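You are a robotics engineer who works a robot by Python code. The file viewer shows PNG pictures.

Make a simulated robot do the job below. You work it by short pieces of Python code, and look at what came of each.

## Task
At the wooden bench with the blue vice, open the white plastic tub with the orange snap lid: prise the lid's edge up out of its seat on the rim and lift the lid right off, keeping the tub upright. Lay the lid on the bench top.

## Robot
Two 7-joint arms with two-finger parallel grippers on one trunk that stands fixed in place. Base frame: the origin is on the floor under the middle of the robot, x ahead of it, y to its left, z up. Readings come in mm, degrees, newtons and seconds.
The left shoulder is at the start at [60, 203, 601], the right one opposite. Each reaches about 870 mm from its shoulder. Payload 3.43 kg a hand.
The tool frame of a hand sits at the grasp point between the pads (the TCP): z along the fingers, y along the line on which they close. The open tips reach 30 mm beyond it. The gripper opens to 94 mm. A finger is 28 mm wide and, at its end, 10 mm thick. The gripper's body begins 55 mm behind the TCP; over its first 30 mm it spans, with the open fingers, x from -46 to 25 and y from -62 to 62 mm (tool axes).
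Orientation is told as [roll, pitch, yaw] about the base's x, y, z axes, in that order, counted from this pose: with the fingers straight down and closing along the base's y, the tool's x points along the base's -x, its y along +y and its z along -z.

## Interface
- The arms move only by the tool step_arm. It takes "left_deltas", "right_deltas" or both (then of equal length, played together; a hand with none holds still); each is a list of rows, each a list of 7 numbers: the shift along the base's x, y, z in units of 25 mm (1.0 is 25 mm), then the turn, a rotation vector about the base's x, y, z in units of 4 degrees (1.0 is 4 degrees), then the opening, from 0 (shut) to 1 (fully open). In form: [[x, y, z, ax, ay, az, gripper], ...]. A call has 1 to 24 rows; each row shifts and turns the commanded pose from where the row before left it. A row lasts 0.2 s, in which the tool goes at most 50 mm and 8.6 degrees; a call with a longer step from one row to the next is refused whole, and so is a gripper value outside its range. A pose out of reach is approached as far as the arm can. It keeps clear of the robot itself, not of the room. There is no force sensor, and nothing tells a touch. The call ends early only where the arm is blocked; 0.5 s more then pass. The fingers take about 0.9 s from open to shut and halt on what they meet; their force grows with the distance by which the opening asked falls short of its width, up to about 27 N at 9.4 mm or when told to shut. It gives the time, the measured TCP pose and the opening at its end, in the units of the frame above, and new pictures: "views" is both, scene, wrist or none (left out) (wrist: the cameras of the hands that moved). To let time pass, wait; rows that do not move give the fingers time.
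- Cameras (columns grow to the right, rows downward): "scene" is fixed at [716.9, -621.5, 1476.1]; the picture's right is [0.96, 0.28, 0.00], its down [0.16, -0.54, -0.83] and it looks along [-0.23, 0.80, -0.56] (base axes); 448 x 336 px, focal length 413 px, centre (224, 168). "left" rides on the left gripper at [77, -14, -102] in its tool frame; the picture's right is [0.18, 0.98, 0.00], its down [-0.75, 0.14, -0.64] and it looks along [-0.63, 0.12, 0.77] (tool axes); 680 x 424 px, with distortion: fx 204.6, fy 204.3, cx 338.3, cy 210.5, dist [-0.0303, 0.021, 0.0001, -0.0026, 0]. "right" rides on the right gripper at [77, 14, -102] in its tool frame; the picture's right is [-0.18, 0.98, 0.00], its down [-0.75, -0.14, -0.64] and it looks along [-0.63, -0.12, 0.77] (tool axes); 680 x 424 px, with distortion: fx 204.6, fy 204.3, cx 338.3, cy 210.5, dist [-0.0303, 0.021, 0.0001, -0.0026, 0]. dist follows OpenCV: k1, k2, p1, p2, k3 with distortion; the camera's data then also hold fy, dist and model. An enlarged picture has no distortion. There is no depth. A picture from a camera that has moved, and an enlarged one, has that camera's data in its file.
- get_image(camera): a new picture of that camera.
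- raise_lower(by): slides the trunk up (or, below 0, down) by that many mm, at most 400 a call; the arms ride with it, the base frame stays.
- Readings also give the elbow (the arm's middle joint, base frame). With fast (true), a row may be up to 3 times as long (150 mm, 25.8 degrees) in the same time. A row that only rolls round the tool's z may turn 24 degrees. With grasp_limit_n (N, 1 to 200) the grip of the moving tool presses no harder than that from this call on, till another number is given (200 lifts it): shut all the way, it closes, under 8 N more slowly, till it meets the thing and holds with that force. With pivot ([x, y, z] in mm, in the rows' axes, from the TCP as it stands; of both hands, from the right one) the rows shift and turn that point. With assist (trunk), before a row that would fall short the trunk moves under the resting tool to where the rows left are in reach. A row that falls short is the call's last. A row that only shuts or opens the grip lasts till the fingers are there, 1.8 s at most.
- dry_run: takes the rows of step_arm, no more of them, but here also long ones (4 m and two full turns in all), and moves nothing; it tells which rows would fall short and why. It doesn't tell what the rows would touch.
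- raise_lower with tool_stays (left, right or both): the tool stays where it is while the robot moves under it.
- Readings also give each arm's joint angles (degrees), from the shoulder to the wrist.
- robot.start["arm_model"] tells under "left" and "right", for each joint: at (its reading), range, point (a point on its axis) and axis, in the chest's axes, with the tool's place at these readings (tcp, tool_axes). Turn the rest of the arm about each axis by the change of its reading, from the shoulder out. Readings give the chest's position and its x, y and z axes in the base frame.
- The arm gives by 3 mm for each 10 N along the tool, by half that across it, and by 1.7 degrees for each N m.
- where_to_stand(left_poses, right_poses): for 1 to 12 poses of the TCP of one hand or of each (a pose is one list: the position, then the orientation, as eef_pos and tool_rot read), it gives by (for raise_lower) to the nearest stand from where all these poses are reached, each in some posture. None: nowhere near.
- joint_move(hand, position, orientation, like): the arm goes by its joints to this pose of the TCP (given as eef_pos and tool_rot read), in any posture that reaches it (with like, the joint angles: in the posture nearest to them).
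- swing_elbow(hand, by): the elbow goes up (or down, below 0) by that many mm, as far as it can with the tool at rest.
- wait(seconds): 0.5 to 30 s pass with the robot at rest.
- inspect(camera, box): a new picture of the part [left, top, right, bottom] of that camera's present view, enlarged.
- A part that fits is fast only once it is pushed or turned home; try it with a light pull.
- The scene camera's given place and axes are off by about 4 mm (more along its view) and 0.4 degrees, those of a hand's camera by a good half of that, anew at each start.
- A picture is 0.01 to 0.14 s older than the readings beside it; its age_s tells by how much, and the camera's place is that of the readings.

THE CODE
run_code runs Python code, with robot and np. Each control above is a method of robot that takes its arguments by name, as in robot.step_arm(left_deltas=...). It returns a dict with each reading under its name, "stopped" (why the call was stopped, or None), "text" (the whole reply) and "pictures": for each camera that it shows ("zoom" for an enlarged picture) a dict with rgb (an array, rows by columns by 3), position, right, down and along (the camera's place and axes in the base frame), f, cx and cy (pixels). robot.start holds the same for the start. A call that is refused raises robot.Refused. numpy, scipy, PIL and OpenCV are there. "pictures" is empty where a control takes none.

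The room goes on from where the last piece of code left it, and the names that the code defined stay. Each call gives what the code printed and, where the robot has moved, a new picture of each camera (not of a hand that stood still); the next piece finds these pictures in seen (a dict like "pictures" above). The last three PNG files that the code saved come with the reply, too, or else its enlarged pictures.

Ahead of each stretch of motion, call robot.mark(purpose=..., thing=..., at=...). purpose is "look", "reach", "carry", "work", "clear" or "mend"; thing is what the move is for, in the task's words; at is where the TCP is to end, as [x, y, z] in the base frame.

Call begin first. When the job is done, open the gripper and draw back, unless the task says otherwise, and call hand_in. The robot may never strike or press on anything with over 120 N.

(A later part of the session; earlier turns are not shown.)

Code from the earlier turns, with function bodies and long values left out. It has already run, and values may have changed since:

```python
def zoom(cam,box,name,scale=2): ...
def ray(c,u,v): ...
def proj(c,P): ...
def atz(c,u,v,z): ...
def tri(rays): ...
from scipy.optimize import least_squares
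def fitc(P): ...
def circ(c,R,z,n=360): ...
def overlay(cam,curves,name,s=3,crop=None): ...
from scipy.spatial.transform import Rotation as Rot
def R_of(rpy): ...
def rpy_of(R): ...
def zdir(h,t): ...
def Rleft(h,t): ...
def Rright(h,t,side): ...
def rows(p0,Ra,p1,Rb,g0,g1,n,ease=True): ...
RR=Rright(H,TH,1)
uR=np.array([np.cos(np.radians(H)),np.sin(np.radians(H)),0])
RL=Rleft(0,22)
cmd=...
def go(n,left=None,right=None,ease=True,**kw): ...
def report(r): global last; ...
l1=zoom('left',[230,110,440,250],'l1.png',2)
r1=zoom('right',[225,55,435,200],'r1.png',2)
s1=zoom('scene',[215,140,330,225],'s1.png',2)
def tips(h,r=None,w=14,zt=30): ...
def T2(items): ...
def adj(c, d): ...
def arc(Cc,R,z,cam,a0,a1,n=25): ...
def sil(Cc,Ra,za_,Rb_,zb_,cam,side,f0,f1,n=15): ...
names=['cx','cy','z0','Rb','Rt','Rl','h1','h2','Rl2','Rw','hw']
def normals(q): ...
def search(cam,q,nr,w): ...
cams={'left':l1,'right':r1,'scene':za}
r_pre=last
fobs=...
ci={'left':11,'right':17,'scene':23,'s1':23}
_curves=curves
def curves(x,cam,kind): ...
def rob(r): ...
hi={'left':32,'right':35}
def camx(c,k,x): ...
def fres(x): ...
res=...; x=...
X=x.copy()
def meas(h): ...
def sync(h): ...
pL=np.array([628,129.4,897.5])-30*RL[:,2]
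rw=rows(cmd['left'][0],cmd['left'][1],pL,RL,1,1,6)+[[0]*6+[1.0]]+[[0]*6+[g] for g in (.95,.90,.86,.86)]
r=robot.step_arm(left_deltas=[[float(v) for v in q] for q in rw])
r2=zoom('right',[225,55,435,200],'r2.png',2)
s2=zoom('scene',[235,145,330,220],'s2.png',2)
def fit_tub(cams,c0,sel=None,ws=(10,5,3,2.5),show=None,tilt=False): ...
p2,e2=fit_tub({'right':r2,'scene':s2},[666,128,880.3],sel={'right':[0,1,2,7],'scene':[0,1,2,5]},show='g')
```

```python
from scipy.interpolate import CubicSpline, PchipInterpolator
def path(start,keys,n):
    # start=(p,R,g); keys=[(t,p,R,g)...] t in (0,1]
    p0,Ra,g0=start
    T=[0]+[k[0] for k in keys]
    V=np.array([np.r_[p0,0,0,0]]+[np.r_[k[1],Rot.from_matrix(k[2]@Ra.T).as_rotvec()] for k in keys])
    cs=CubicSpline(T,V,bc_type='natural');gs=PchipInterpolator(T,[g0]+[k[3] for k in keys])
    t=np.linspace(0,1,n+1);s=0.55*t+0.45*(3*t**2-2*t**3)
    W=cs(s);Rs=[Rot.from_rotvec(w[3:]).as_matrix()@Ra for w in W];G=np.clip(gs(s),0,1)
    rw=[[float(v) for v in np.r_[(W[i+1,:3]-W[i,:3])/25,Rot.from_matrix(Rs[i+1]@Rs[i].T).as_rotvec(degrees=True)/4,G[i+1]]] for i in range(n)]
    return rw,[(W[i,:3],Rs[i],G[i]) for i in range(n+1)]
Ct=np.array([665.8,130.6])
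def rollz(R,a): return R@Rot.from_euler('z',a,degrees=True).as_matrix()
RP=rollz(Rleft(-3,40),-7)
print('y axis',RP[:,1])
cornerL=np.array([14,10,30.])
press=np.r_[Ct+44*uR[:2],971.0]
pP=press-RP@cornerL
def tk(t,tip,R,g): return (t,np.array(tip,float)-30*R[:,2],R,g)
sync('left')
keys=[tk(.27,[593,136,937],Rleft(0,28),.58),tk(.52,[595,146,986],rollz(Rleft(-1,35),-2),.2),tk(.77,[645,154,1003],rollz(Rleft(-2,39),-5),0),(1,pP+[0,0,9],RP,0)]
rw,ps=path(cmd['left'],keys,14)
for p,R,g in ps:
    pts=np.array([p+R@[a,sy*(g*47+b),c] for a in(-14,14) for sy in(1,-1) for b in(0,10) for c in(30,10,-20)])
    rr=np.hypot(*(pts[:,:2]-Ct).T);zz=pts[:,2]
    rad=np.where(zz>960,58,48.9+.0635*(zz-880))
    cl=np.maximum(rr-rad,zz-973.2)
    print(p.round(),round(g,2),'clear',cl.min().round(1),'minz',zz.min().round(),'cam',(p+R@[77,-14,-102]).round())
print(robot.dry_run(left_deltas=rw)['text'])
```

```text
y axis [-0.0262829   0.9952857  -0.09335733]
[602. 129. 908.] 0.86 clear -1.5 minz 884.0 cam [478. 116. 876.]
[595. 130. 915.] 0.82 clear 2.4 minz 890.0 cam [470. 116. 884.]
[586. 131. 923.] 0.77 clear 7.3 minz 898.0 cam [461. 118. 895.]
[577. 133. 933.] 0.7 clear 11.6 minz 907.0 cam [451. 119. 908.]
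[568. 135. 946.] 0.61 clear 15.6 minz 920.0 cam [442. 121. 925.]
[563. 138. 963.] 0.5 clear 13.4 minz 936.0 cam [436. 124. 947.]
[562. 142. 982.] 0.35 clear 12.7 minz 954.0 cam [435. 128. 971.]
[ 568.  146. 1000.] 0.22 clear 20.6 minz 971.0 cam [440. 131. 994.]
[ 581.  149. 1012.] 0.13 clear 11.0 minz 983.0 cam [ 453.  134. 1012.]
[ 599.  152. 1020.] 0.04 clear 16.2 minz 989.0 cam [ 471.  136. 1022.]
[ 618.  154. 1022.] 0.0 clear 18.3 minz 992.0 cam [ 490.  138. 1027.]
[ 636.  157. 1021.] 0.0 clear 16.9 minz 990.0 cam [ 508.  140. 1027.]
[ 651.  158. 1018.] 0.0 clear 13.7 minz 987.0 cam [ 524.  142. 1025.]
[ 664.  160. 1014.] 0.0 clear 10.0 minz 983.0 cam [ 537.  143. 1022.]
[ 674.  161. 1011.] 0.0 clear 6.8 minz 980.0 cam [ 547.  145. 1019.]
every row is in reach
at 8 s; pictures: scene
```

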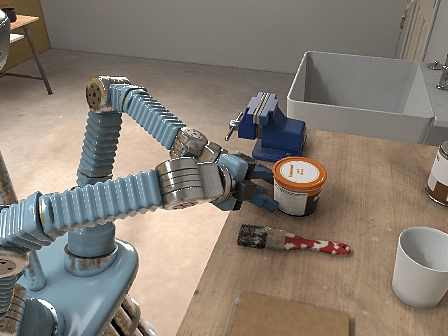

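```python
keys=[tk(.27,[591,136,937],Rleft(0,28),.75),tk(.52,[592,146,990],rollz(Rleft(-1,35),-2),.3),tk(.77,[645,154,1005],rollz(Rleft(-2,39),-5),0),(1,pP+[0,0,10],RP,0)]
rw,ps=path(cmd['left'],keys,14)
robot.mark(purpose='mend',thing='white plastic tub',at=[float(v) for v in pP+[0,0,10]])
r=robot.step_arm(left_deltas=rw);cmd['left']=[pP+[0,0,10],RP,0.];report(r)
if r['stopped'] is None:
    sync('right')
    nR=RR[:,1];dR=RR[:,2]
    lip=np.r_[np.array([666.0,131.3])-57.9*uR[:2],964.0]
    pR=lip+5.7*nR+(3.5-30)*dR
    robot.mark(purpose='reach',thing="orange lid's edge",at=[float(v) for v in pR])
    r=go(6,right=(pR,RR,None))
    l3=zoom('left',[130,100,400,270],'l3.png',2)
    r3=zoom('right',[255,95,405,195],'r3.png',2)
    s3=zoom('scene',[252,150,332,222],'s3.png',2)
```

```text
t 11.7 stopped None chest [1.6, 0.5, 689.3]
left [673.9, 163.0, 1014.0] [-8.7, -49.7, 8.0] gap 0.2 err [-0.2  1.8  2.1] [-0.25 -0.24 -0.15] q [-22.6, 30.1, -0.6, 40.5, -29.4, 66.3, 17.9] elbow [248.3, 225.5, 978.7]
right [591.9, 34.7, 997.4] [64.8, 0.0, -30.0] gap 26.1 err [-0.1 -0.1  0.1] [0. 0. 0.] q [-20.0, 23.0, 8.5, 65.8, 21.2, 48.7, 42.8] elbow [213.5, -249.3, 997.7]
t 13.2 stopped None chest [2.1, 0.4, 689.4]
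left [673.8, 162.4, 1012.5] [-8.7, -49.7, 8.0] gap 0.2 err [-0.3  1.2  0.6] [-0.25 -0.24 -0.15] q [-22.6, 30.0, -0.7, 40.8, -29.5, 66.1, 18.1] elbow [248.3, 225.5, 978.7]
right [626.4, 62.0, 980.5] [64.7, 0.0, -30.0] gap 26.1 err [ 0.2 -0.4  0.1] [-0.26  0.15  0.  ] q [-21.5, 31.0, 7.9, 57.7, 19.9, 48.7, 43.4] elbow [250.4, -223.2, 978.3]
l3.png {'position': array([ 546.3,  147. , 1021.4]), 'right': array([-0.1436,  0.9614, -0.2348]), 'down': array([-0.0122,  0.2355,  0.9718]), 'along': array([ 0.9896,  0.1424, -0.022 ]), 'f': 504.1, 'cx': 519.7, 'cy': 275.5, 'age_s': 0.032} (423, 680, 3)
r3.png {'position': array([ 517.6,   25.9, 1035.9]), 'right': array([0.3686, 0.2708, 0.8893]), 'down': array([ 0.3332, -0.9316,  0.1456]), 'along': array([ 0.8678,  0.2427, -0.4336]), 'f': 853.8, 'cx': 373.3, 'cy': 488.0, 'age_s': 0.03} (423, 680, 3)
s3.png {'position': array([ 716.9, -621.5, 1476.1]), 'right': array([0.9599, 0.2803, 0.    ]), 'down': array([ 0.1565, -0.5361, -0.8295]), 'along': array([-0.2325,  0.7963, -0.5585]), 'f': 1928.2, 'cx': -93.3, 'cy': 84.0, 'age_s': 0.017} (336, 448, 3)
at 13 s; pictures: scene, right, left, l3.png, r3.png, s3.png
```

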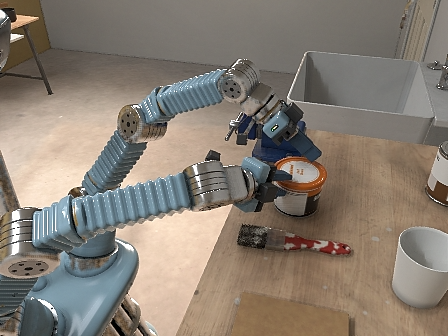

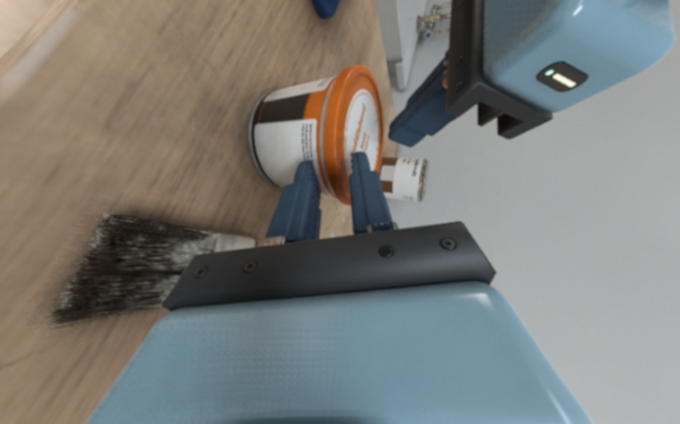

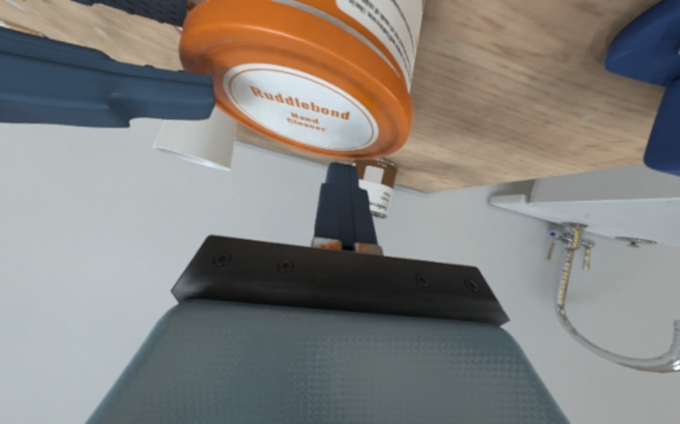

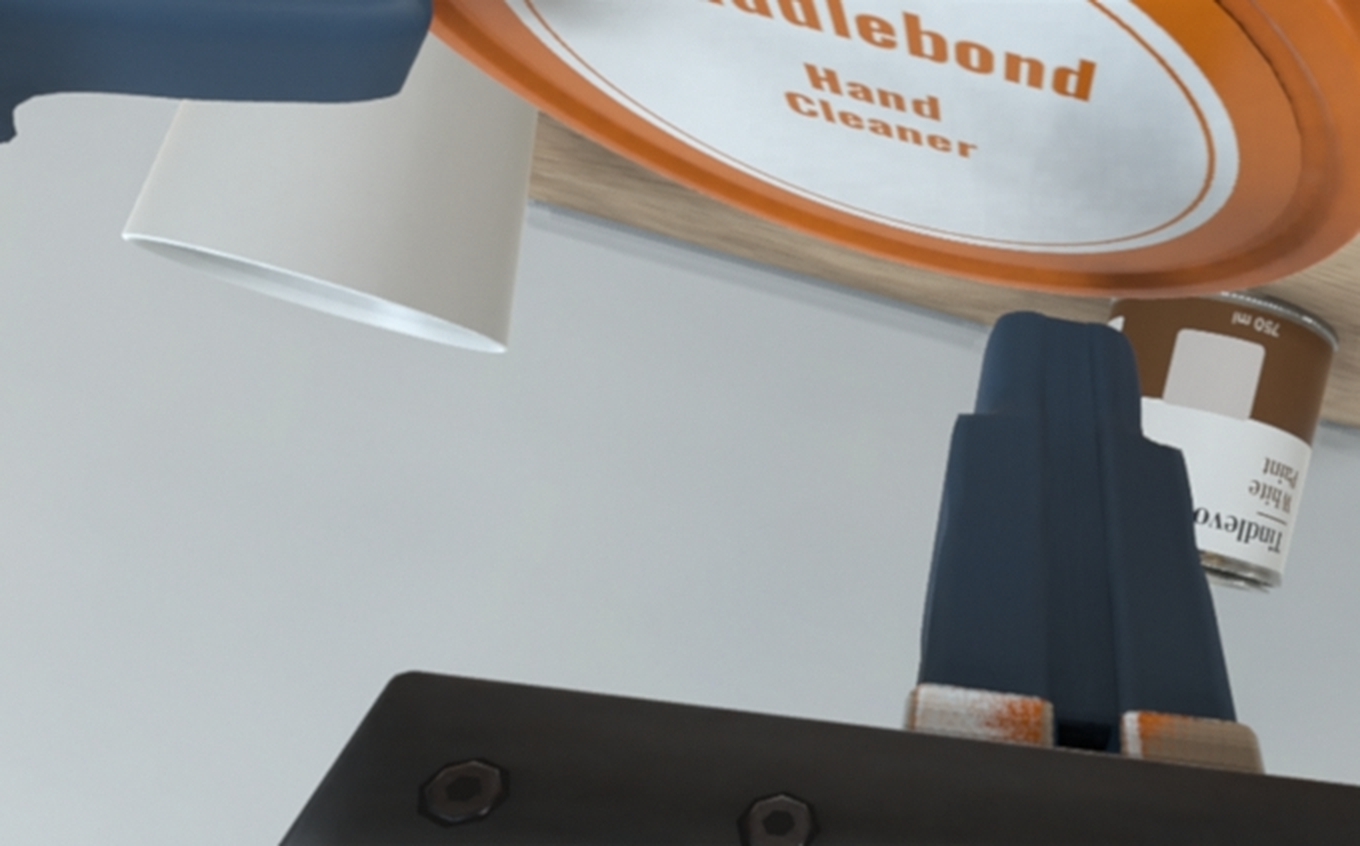

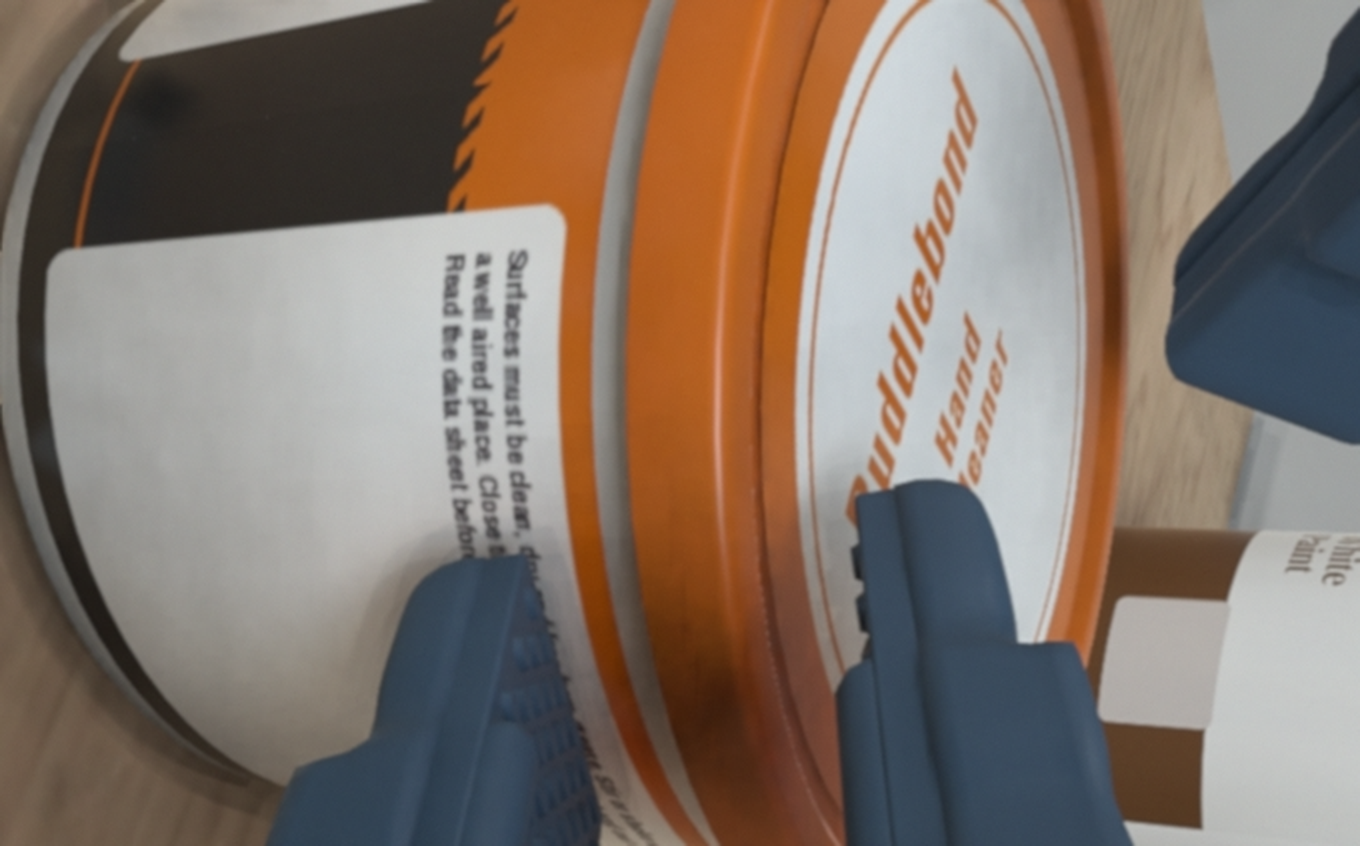

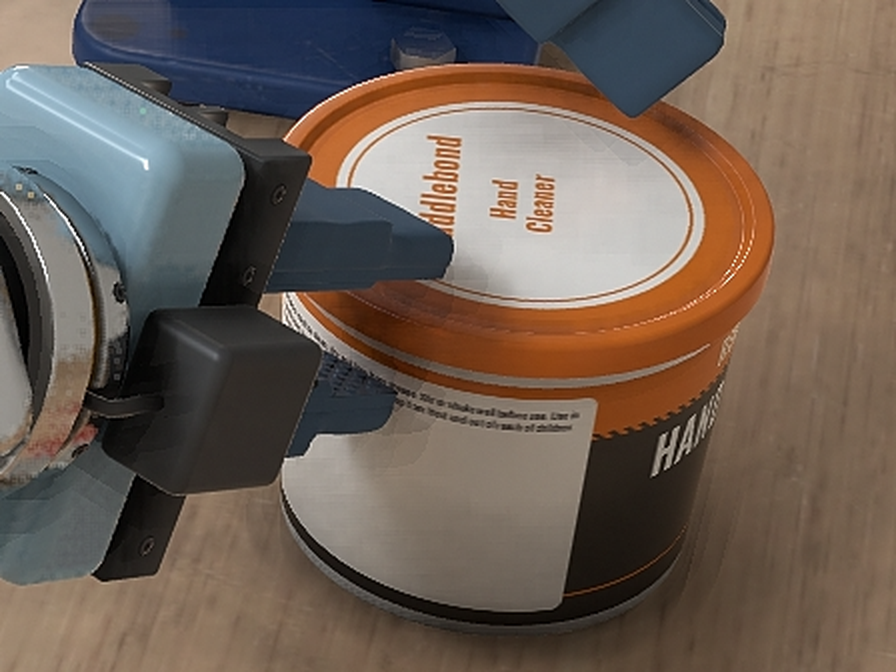

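```python
r4=zoom('right',[225,55,435,210],'r4.png',2)
l4=zoom('left',[110,0,290,130],'l4.png',2)
def fit_rel(c,k,c0,sel,zs=5.,show=None,ws=(6,4,3,2.5)):
    p=np.array(c0,float);ca=camx(c,k,X)
    def cur(p):
        xx=X.copy();xx[0:3]=p[:3];return sel(xx,ca)
    for w in ws:
        obs=[]
        for P in cur(p):
            q=proj(ca,P);nr=normals(q);obs.append((search(c,q,nr,w),nr))
        res=lambda p:np.r_[rob(np.concatenate([((proj(ca,P)-o)*nr).sum(1) for P,(o,nr) in zip(cur(p),obs)])),(p[2]-X[2])/zs]
        p=least_squares(res,p).x
    if show: overlay(ca,[(np.vstack([np.linspace(P[i],P[i+1],5) for i in range(len(P)-1)]),(0,255,0)) for P in cur(p)],show,2)
    return p,np.median(np.abs(res(p)))
def selR(x,cam):
    cx,cy,z0,Rb,Rt,Rl,h1,h2,Rl2,Rw,hw=x[:11];Cc=np.array([cx,cy])
    return [arc(Cc,Rl,z0+h1,cam,-40,45),arc(Cc,Rl2,z0+h2,cam,150,260),sil(Cc,Rb,z0,Rt,z0+h1,cam,-1,.15,.8),arc(Cc,Rw,z0+hw,cam,-200,30,40),arc(Cc,Rl,z0+h1,cam,-55,-65,5)]
p4,e4=fit_rel(r4,'right',[665.8,130.6,880.3],selR,show='h.png');print(p4,e4)
pt,Rt_=meas('right');pt=pt+X[35:38]
lipw=np.r_[p4[:2]-X[5]*uR[:2],p4[2]+X[6]]
print('lip in tool frame',(Rt_.T@(lipw-pt)).round(2),'wanted (0,-5.7,26.5)')
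pl,Rl_=meas('left');cn=pl+X[32:35]+Rl_@cornerL;print('left corner',cn.round(1),'r',np.hypot(*(cn[:2]-p4[:2])))
```

```text
r4.png {'position': array([ 517.6,   25.9, 1035.9]), 'right': array([0.3686, 0.2708, 0.8893]), 'down': array([ 0.3332, -0.9316,  0.1456]), 'along': array([ 0.8678,  0.2427, -0.4336]), 'f': 550.7, 'cx': 360.5, 'cy': 424.7, 'age_s': 0.03} (423, 680, 3)
l4.png {'position': array([ 546.3,  147. , 1021.4]), 'right': array([-0.1436,  0.9614, -0.2348]), 'down': array([-0.0122,  0.2355,  0.9718]), 'along': array([ 0.9896,  0.1424, -0.022 ]), 'f': 656.6, 'cx': 780.7, 'cy': 681.0, 'age_s': 0.032} (423, 680, 3)
[664.98276528 131.89049867 879.7913504 ] 0.2617906494958342
lip in tool frame [ 1.75 -5.72 27.74] wanted (0,-5.7,26.5)
left corner [687.9 170.2 981.8] r 44.64715778922025
at 13 s; pictures: r4.png, l4.png, h.png
```

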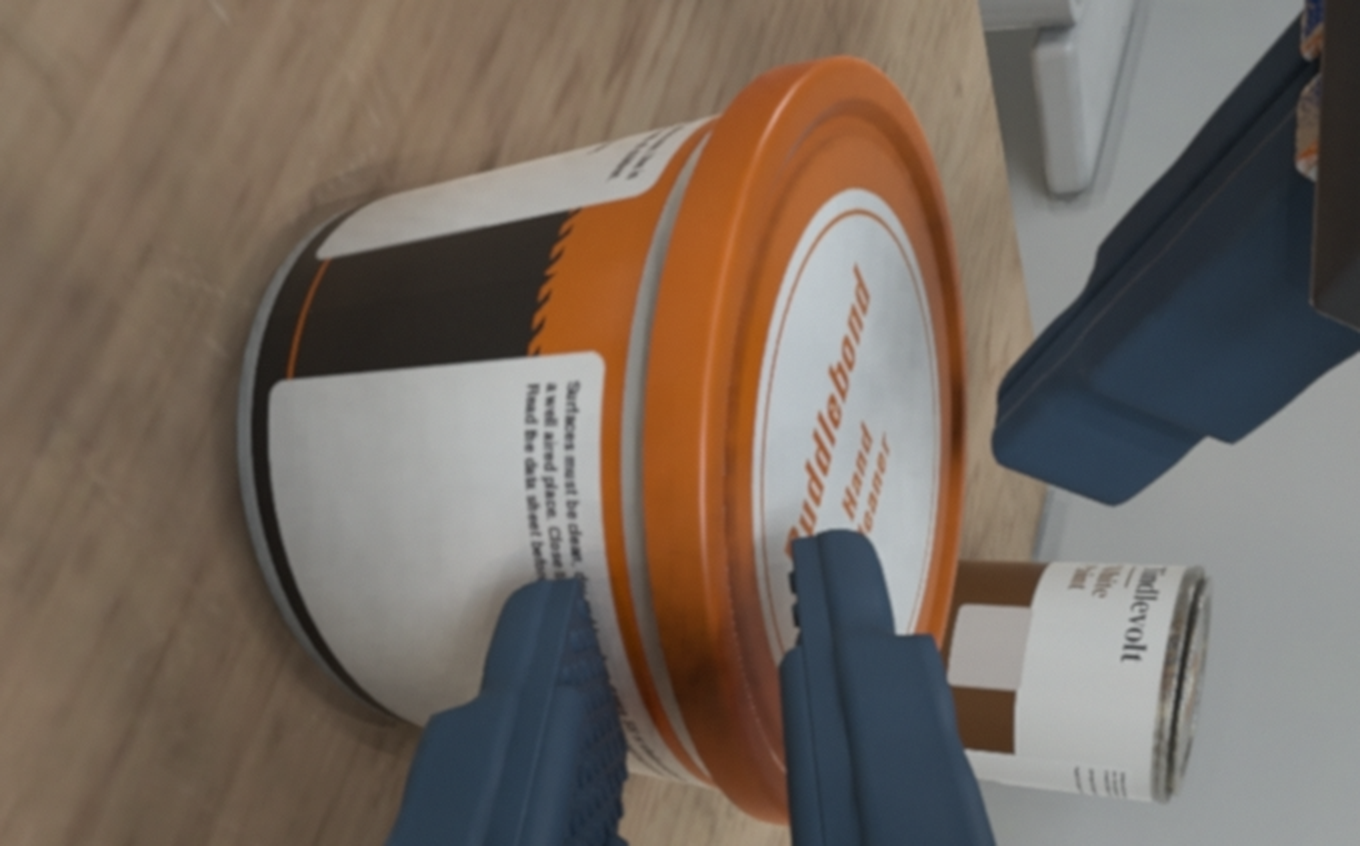

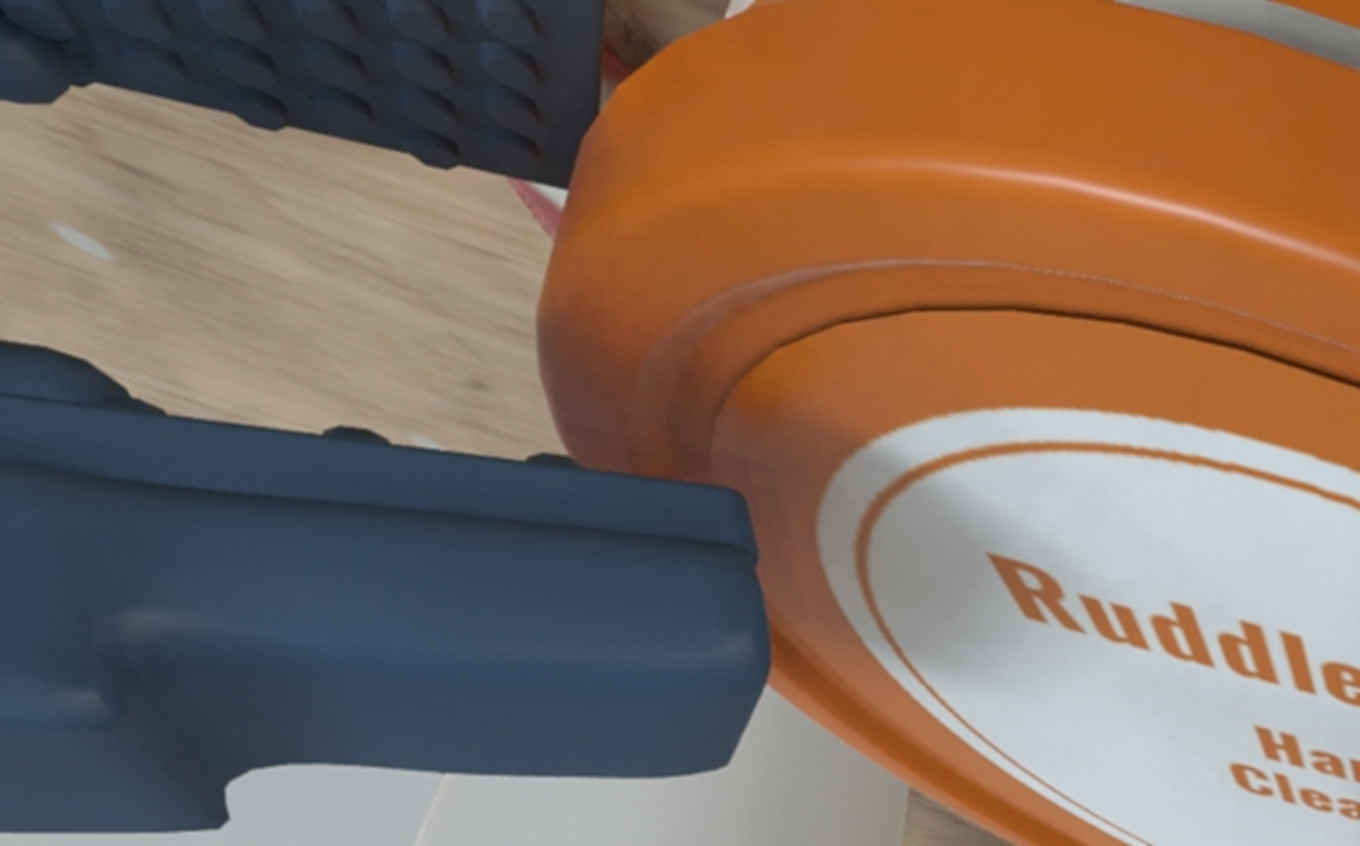

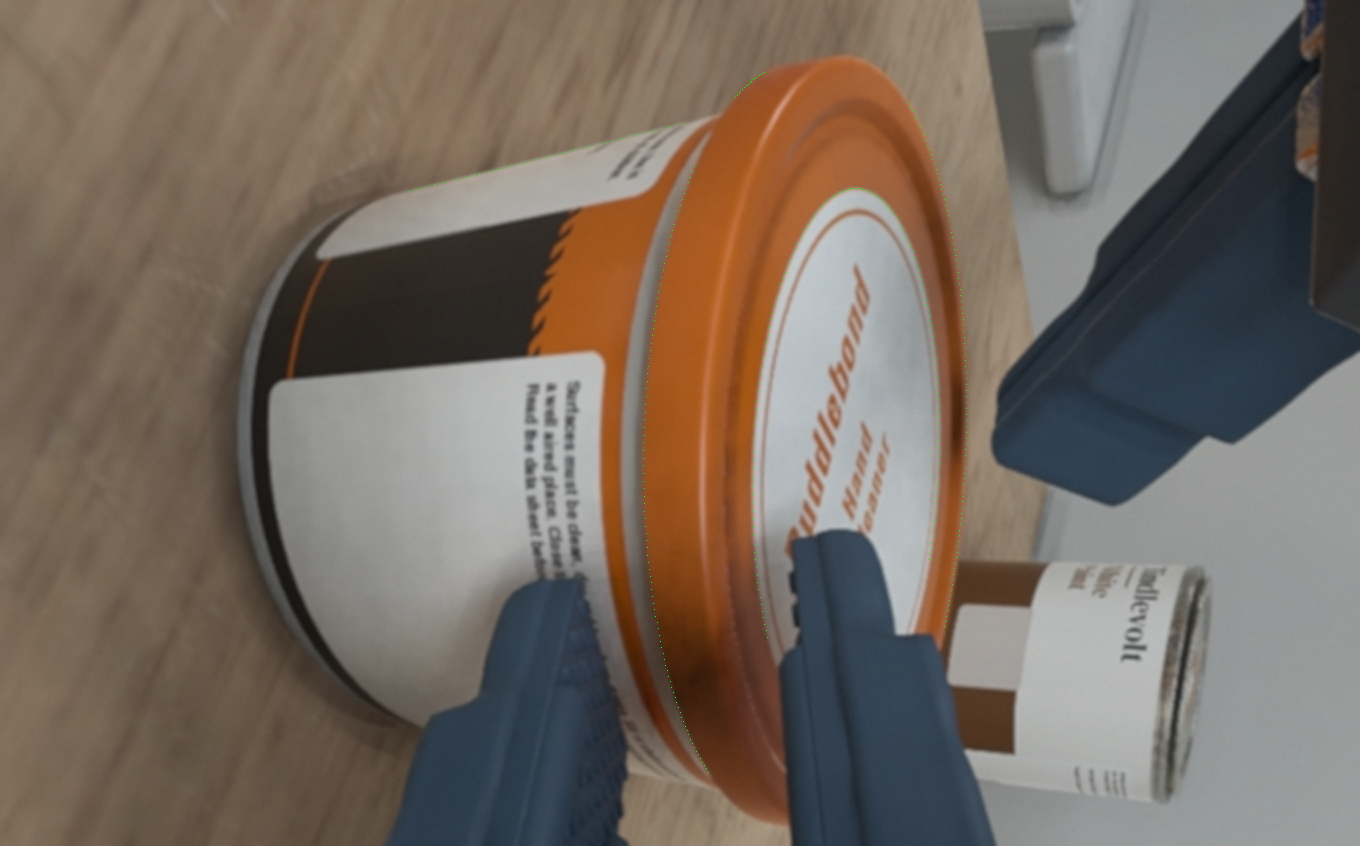

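```python
robot.mark(purpose='reach',thing="orange lid's edge",at=[float(v) for v in cmd['right'][0]+2*dR])
dp=2.0*dR+1.2*RR[:,0]
rr_=[list(dp/25)+[0,0,0,.28]]+[[0]*6+[g] for g in(.22,.15,.05,0,0)]
dl=np.array([-0.5,-1.5,-9.5])
ll_=[list(dl*f/25)+[0,0,0,0] for f in (.1,.2,.25,.2,.15,.1)]
F=lambda L:[[float(v) for v in q] for q in L]
r=robot.step_arm(left_deltas=F(ll_),right_deltas=F(rr_))
cmd['right'][0]=cmd['right'][0]+dp;cmd['right'][2]=0.;cmd['left'][0]=cmd['left'][0]+dl;report(r)
r5=zoom('right',[265,105,405,195],'r5.png',2)
l5=zoom('left',[130,0,430,190],'l5.png',2)
s5=zoom('scene',[252,150,332,222],'s5.png',2)
```

```text
t 14.6 stopped None chest [1.9, 0.4, 689.4]
left [673.7, 161.7, 1004.0] [-8.6, -49.7, 8.0] gap 0.2 err [0.1 2.  1.6] [-0.19 -0.23 -0.07] q [-22.6, 28.6, -1.0, 44.8, -29.8, 63.6, 19.3] elbow [244.1, 230.2, 983.7]
right [626.0, 64.4, 979.8] [65.4, -0.2, -29.9] gap 11.6 err [-0.1 -0.2  0.3] [ 0.25 -0.37  0.1 ] q [-21.2, 30.7, 8.4, 58.7, 20.5, 47.6, 42.6] elbow [251.0, -224.0, 978.3]
r5.png {'position': array([ 516.9,   26.1, 1034.8]), 'right': array([0.3608, 0.2638, 0.8946]), 'down': array([ 0.3328, -0.9324,  0.1409]), 'along': array([ 0.8713,  0.2469, -0.4241]), 'f': 949.4, 'cx': 353.9, 'cy': 495.2, 'age_s': 0.025} (423, 680, 3)
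l5.png {'position': array([ 548.5,  144.7, 1010.8]), 'right': array([-0.1427,  0.9616, -0.2344]), 'down': array([-0.0106,  0.2353,  0.9718]), 'along': array([ 0.9897,  0.1412, -0.0233]), 'f': 451.6, 'cx': 467.1, 'cy': 468.6, 'age_s': 0.028} (423, 680, 3)
s5.png {'position': array([ 716.9, -621.5, 1476.1]), 'right': array([0.9599, 0.2803, 0.    ]), 'down': array([ 0.1565, -0.5361, -0.8295]), 'along': array([-0.2325,  0.7963, -0.5585]), 'f': 1928.2, 'cx': -93.3, 'cy': 84.0, 'age_s': 0.046} (336, 448, 3)
at 15 s; pictures: scene, right, left, r5.png, l5.png, s5.png
```

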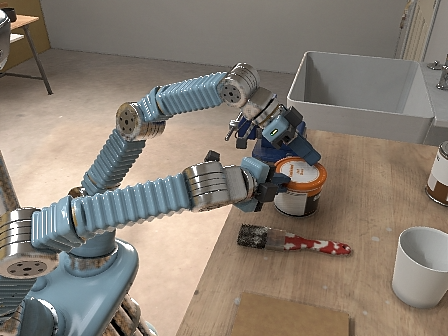

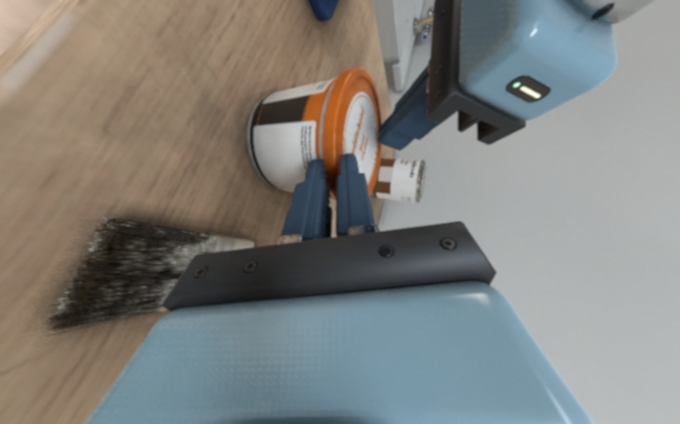

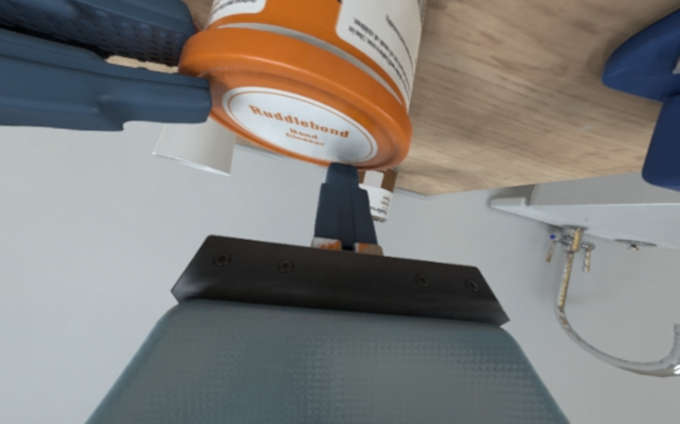

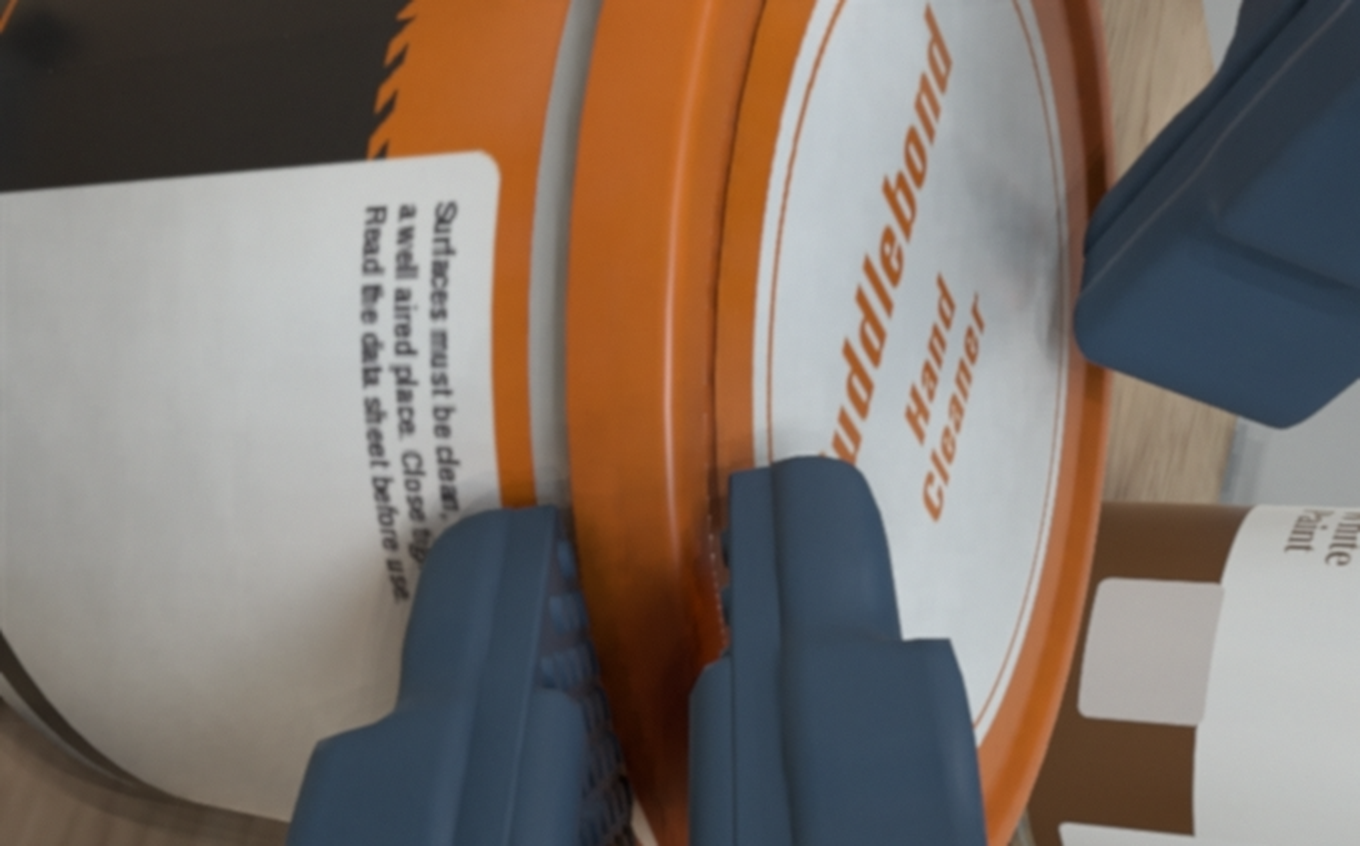

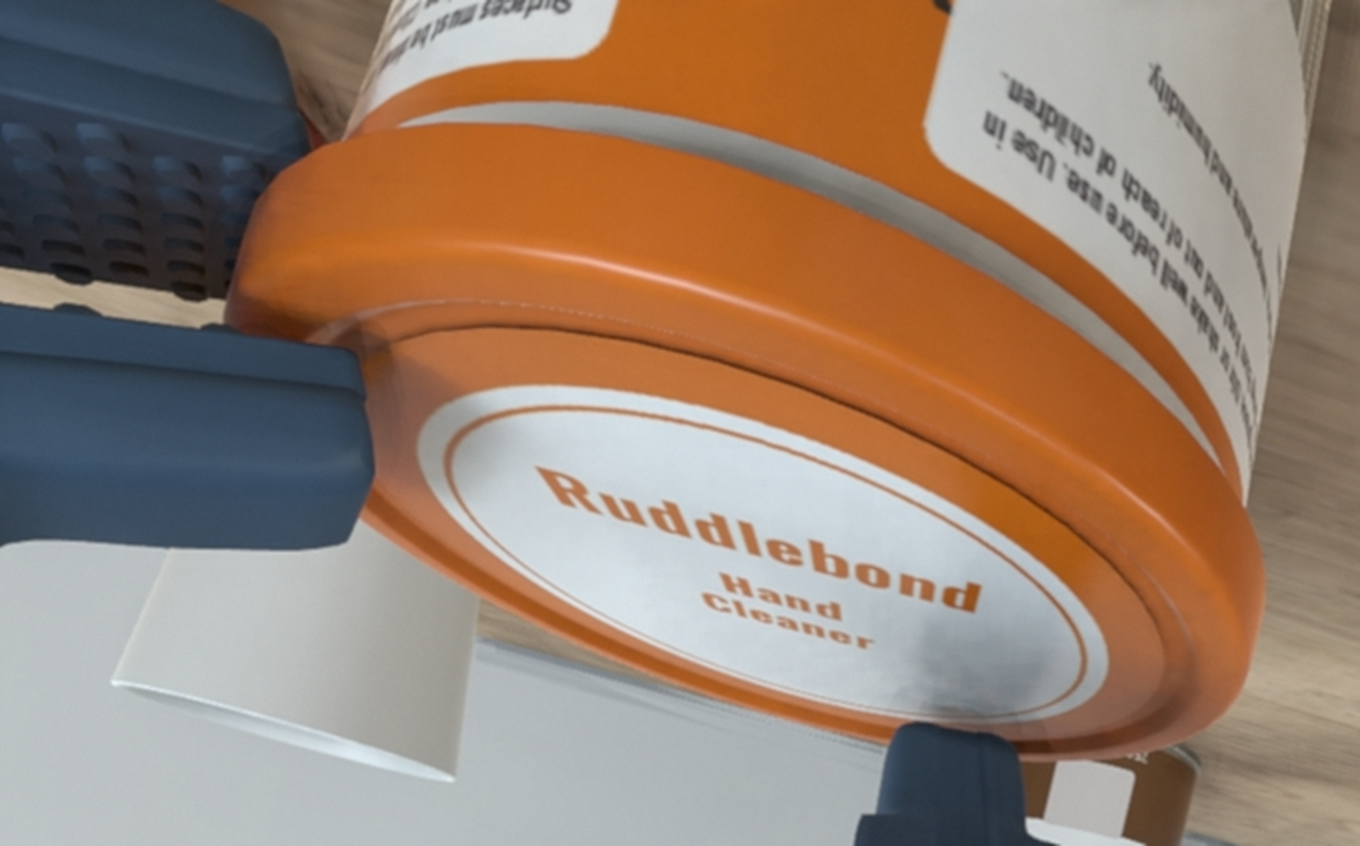

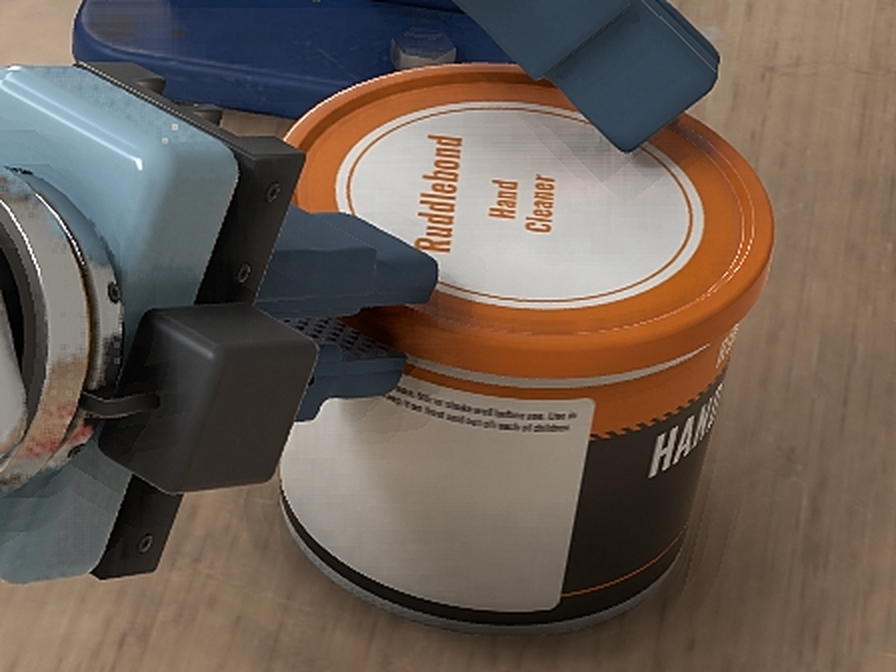

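```python
dl=np.array([2.0,-0.5,-10.5])
robot.mark(purpose='work',thing='white plastic tub, held down',at=[float(v) for v in meas('left')[0]+[0,0,-2]])
errL0=meas('left')[0]-cmd['left'][0];errR0=meas('right')[0]-cmd['right'][0]
r=go(5,left=(cmd['left'][0]+dl,None,None))
def force(h,e0):
    p,R=meas(h);d=R.T@(p-cmd[h][0]-e0)
    return (R@(d/np.array([.15,.15,.3]))).round(1)
print('force on left',force('left',errL0),'right',force('right',errR0))
r6=zoom('right',[225,55,435,210],'r6.png',2)
s6=zoom('scene',[252,150,332,222],'s6.png',2)
```

```text
t 15.8 stopped None chest [0.7, 0.5, 689.3]
left [673.4, 162.4, 1001.4] [-9.0, -50.7, 8.4] gap 0.2 err [-2.2  3.2  9.5] [-0.3  -1.26  0.02] q [-22.5, 27.3, -1.2, 48.1, -30.3, 60.8, 20.4] elbow [234.4, 235.6, 985.2]
right [625.9, 64.4, 979.9] [65.5, -0.2, -29.9] gap 11.5 err [-0.2 -0.2  0.4] [ 0.33 -0.42  0.1 ] q [-21.1, 30.9, 8.4, 58.5, 20.6, 47.6, 42.5] elbow [252.5, -224.1, 979.2]
force on left [ 2.3  7.  38.5] right [-0.5  0.2  0.5]
r6.png {'position': array([ 516.8,   26.2, 1034.8]), 'right': array([0.3602, 0.2631, 0.895 ]), 'down': array([ 0.3323, -0.9326,  0.1405]), 'along': array([ 0.8717,  0.2468, -0.4233]), 'f': 550.7, 'cx': 360.5, 'cy': 424.7, 'age_s': 0.021} (423, 680, 3)
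s6.png {'position': array([ 716.9, -621.5, 1476.1]), 'right': array([0.9599, 0.2803, 0.    ]), 'down': array([ 0.1565, -0.5361, -0.8295]), 'along': array([-0.2325,  0.7963, -0.5585]), 'f': 1928.2, 'cx': -93.3, 'cy': 84.0, 'age_s': 0.041} (336, 448, 3)
at 16 s; pictures: scene, r6.png, s6.png
```

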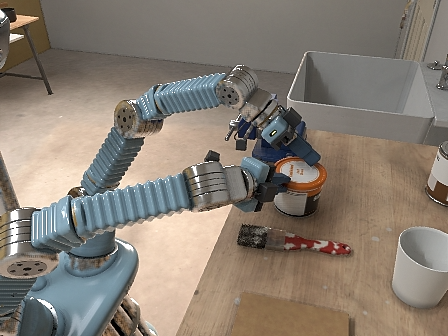

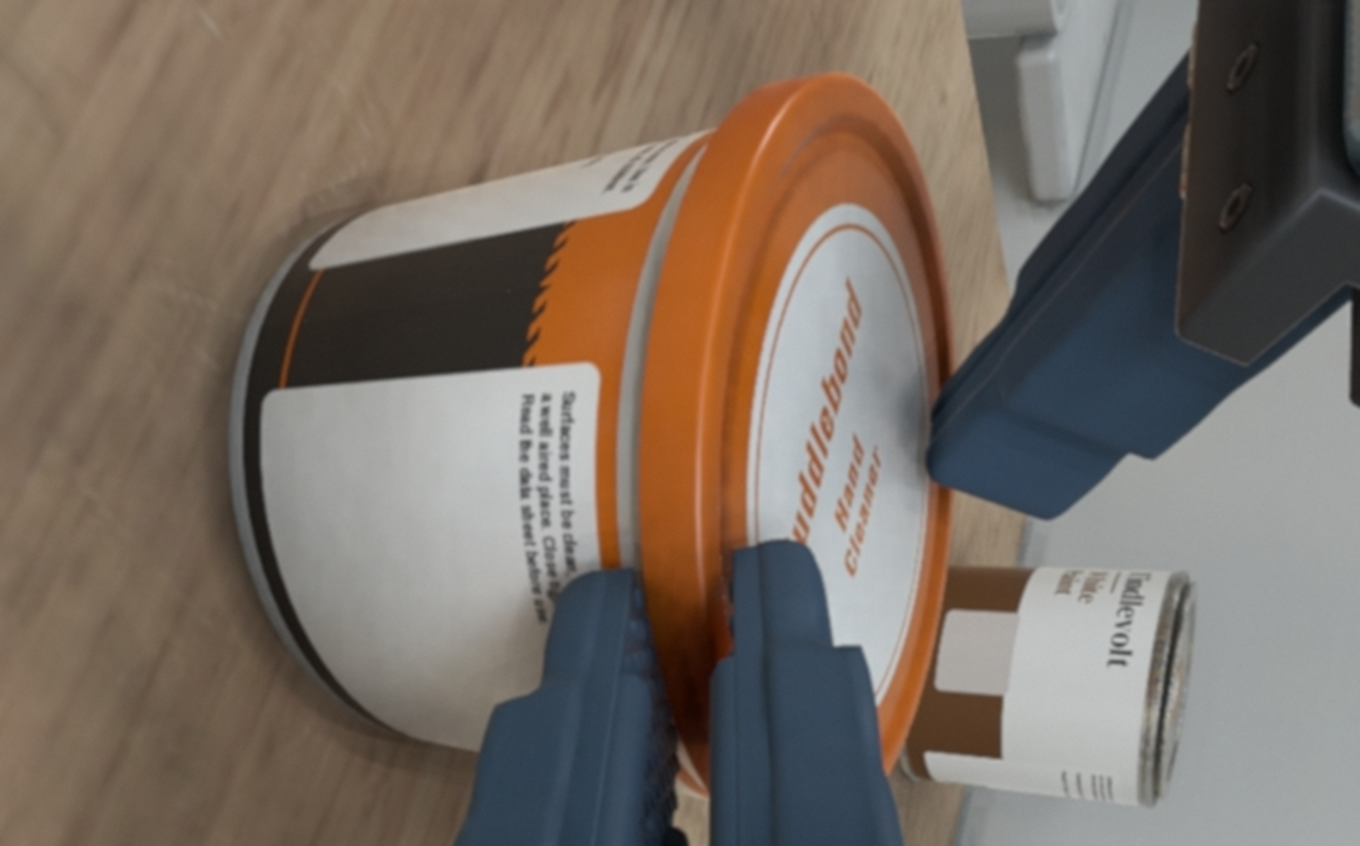

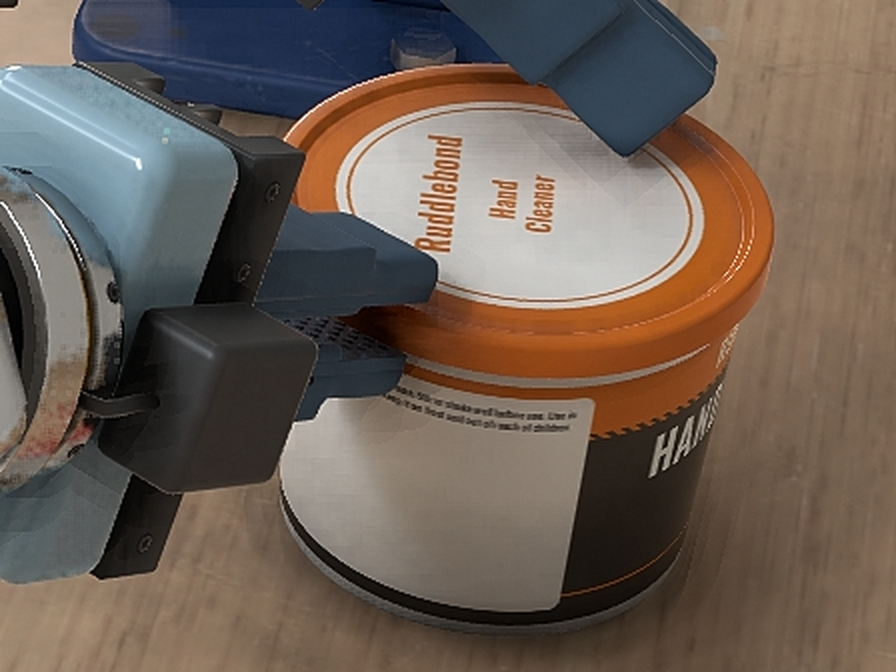

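```python
axis=np.cross([0,0,1.],uR)
piv=np.r_[Ct+55*uR[:2],970.]
def swing(p,R,ang):
    Q=Rot.from_rotvec(axis*ang,degrees=True).as_matrix();return piv+Q@(p-piv),Q@R
p1,R1=swing(cmd['right'][0],cmd['right'][1],4.0)
p1=p1-2.0*uR
robot.mark(purpose='work',thing="orange lid's edge",at=[float(v) for v in p1])
r=go(7,left=(cmd['left'][0]-2.5*uR,None,None),right=(p1,R1,None))
print('force on left',force('left',errL0),'right',force('right',errR0))
r7=zoom('right',[225,55,435,210],'r7.png',2)
l7=zoom('left',[130,0,430,190],'l7.png',2)
s7=zoom('scene',[252,150,332,222],'s7.png',2)
```

```text
t 17.5 stopped None chest [1.0, 0.7, 689.0]
left [671.7, 159.9, 1001.5] [-9.0, -50.9, 8.4] gap 0.2 err [-2.7  2.9  9.6] [-0.27 -1.46  0.02] q [-22.9, 27.1, -1.4, 48.5, -30.7, 60.6, 20.8] elbow [234.4, 235.0, 985.1]
right [626.2, 63.6, 987.8] [60.9, -0.1, -30.1] gap 11.3 err [ 0.6 -0.1 -0.9] [-0.14 -0.04 -0.1 ] q [-24.4, 33.7, 5.3, 50.3, 16.0, 55.5, 48.0] elbow [257.9, -207.3, 972.9]
force on left [ 0.3  4.7 38.4] right [ 3.3 -1.9 -6.4]
r7.png {'position': array([ 517.4,   29.6, 1049.7]), 'right': array([0.3965, 0.3216, 0.8598]), 'down': array([ 0.3357, -0.9226,  0.1903]), 'along': array([ 0.8545,  0.2132, -0.4738]), 'f': 550.7, 'cx': 360.5, 'cy': 424.7, 'age_s': 0.048} (423, 680, 3)
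l7.png {'position': array([ 545.5,  143.7, 1008.5]), 'right': array([-0.1381,  0.9607, -0.2409]), 'down': array([-0.035 ,  0.2383,  0.9705]), 'along': array([9.898e-01, 1.425e-01, 7.000e-04]), 'f': 451.6, 'cx': 467.1, 'cy': 468.6, 'age_s': 0.017} (423, 680, 3)
s7.png {'position': array([ 716.9, -621.5, 1476.1]), 'right': array([0.9599, 0.2803, 0.    ]), 'down': array([ 0.1565, -0.5361, -0.8295]), 'along': array([-0.2325,  0.7963, -0.5585]), 'f': 1928.2, 'cx': -93.3, 'cy': 84.0, 'age_s': 0.035} (336, 448, 3)
at 18 s; pictures: scene, right, r7.png, l7.png, s7.png
```

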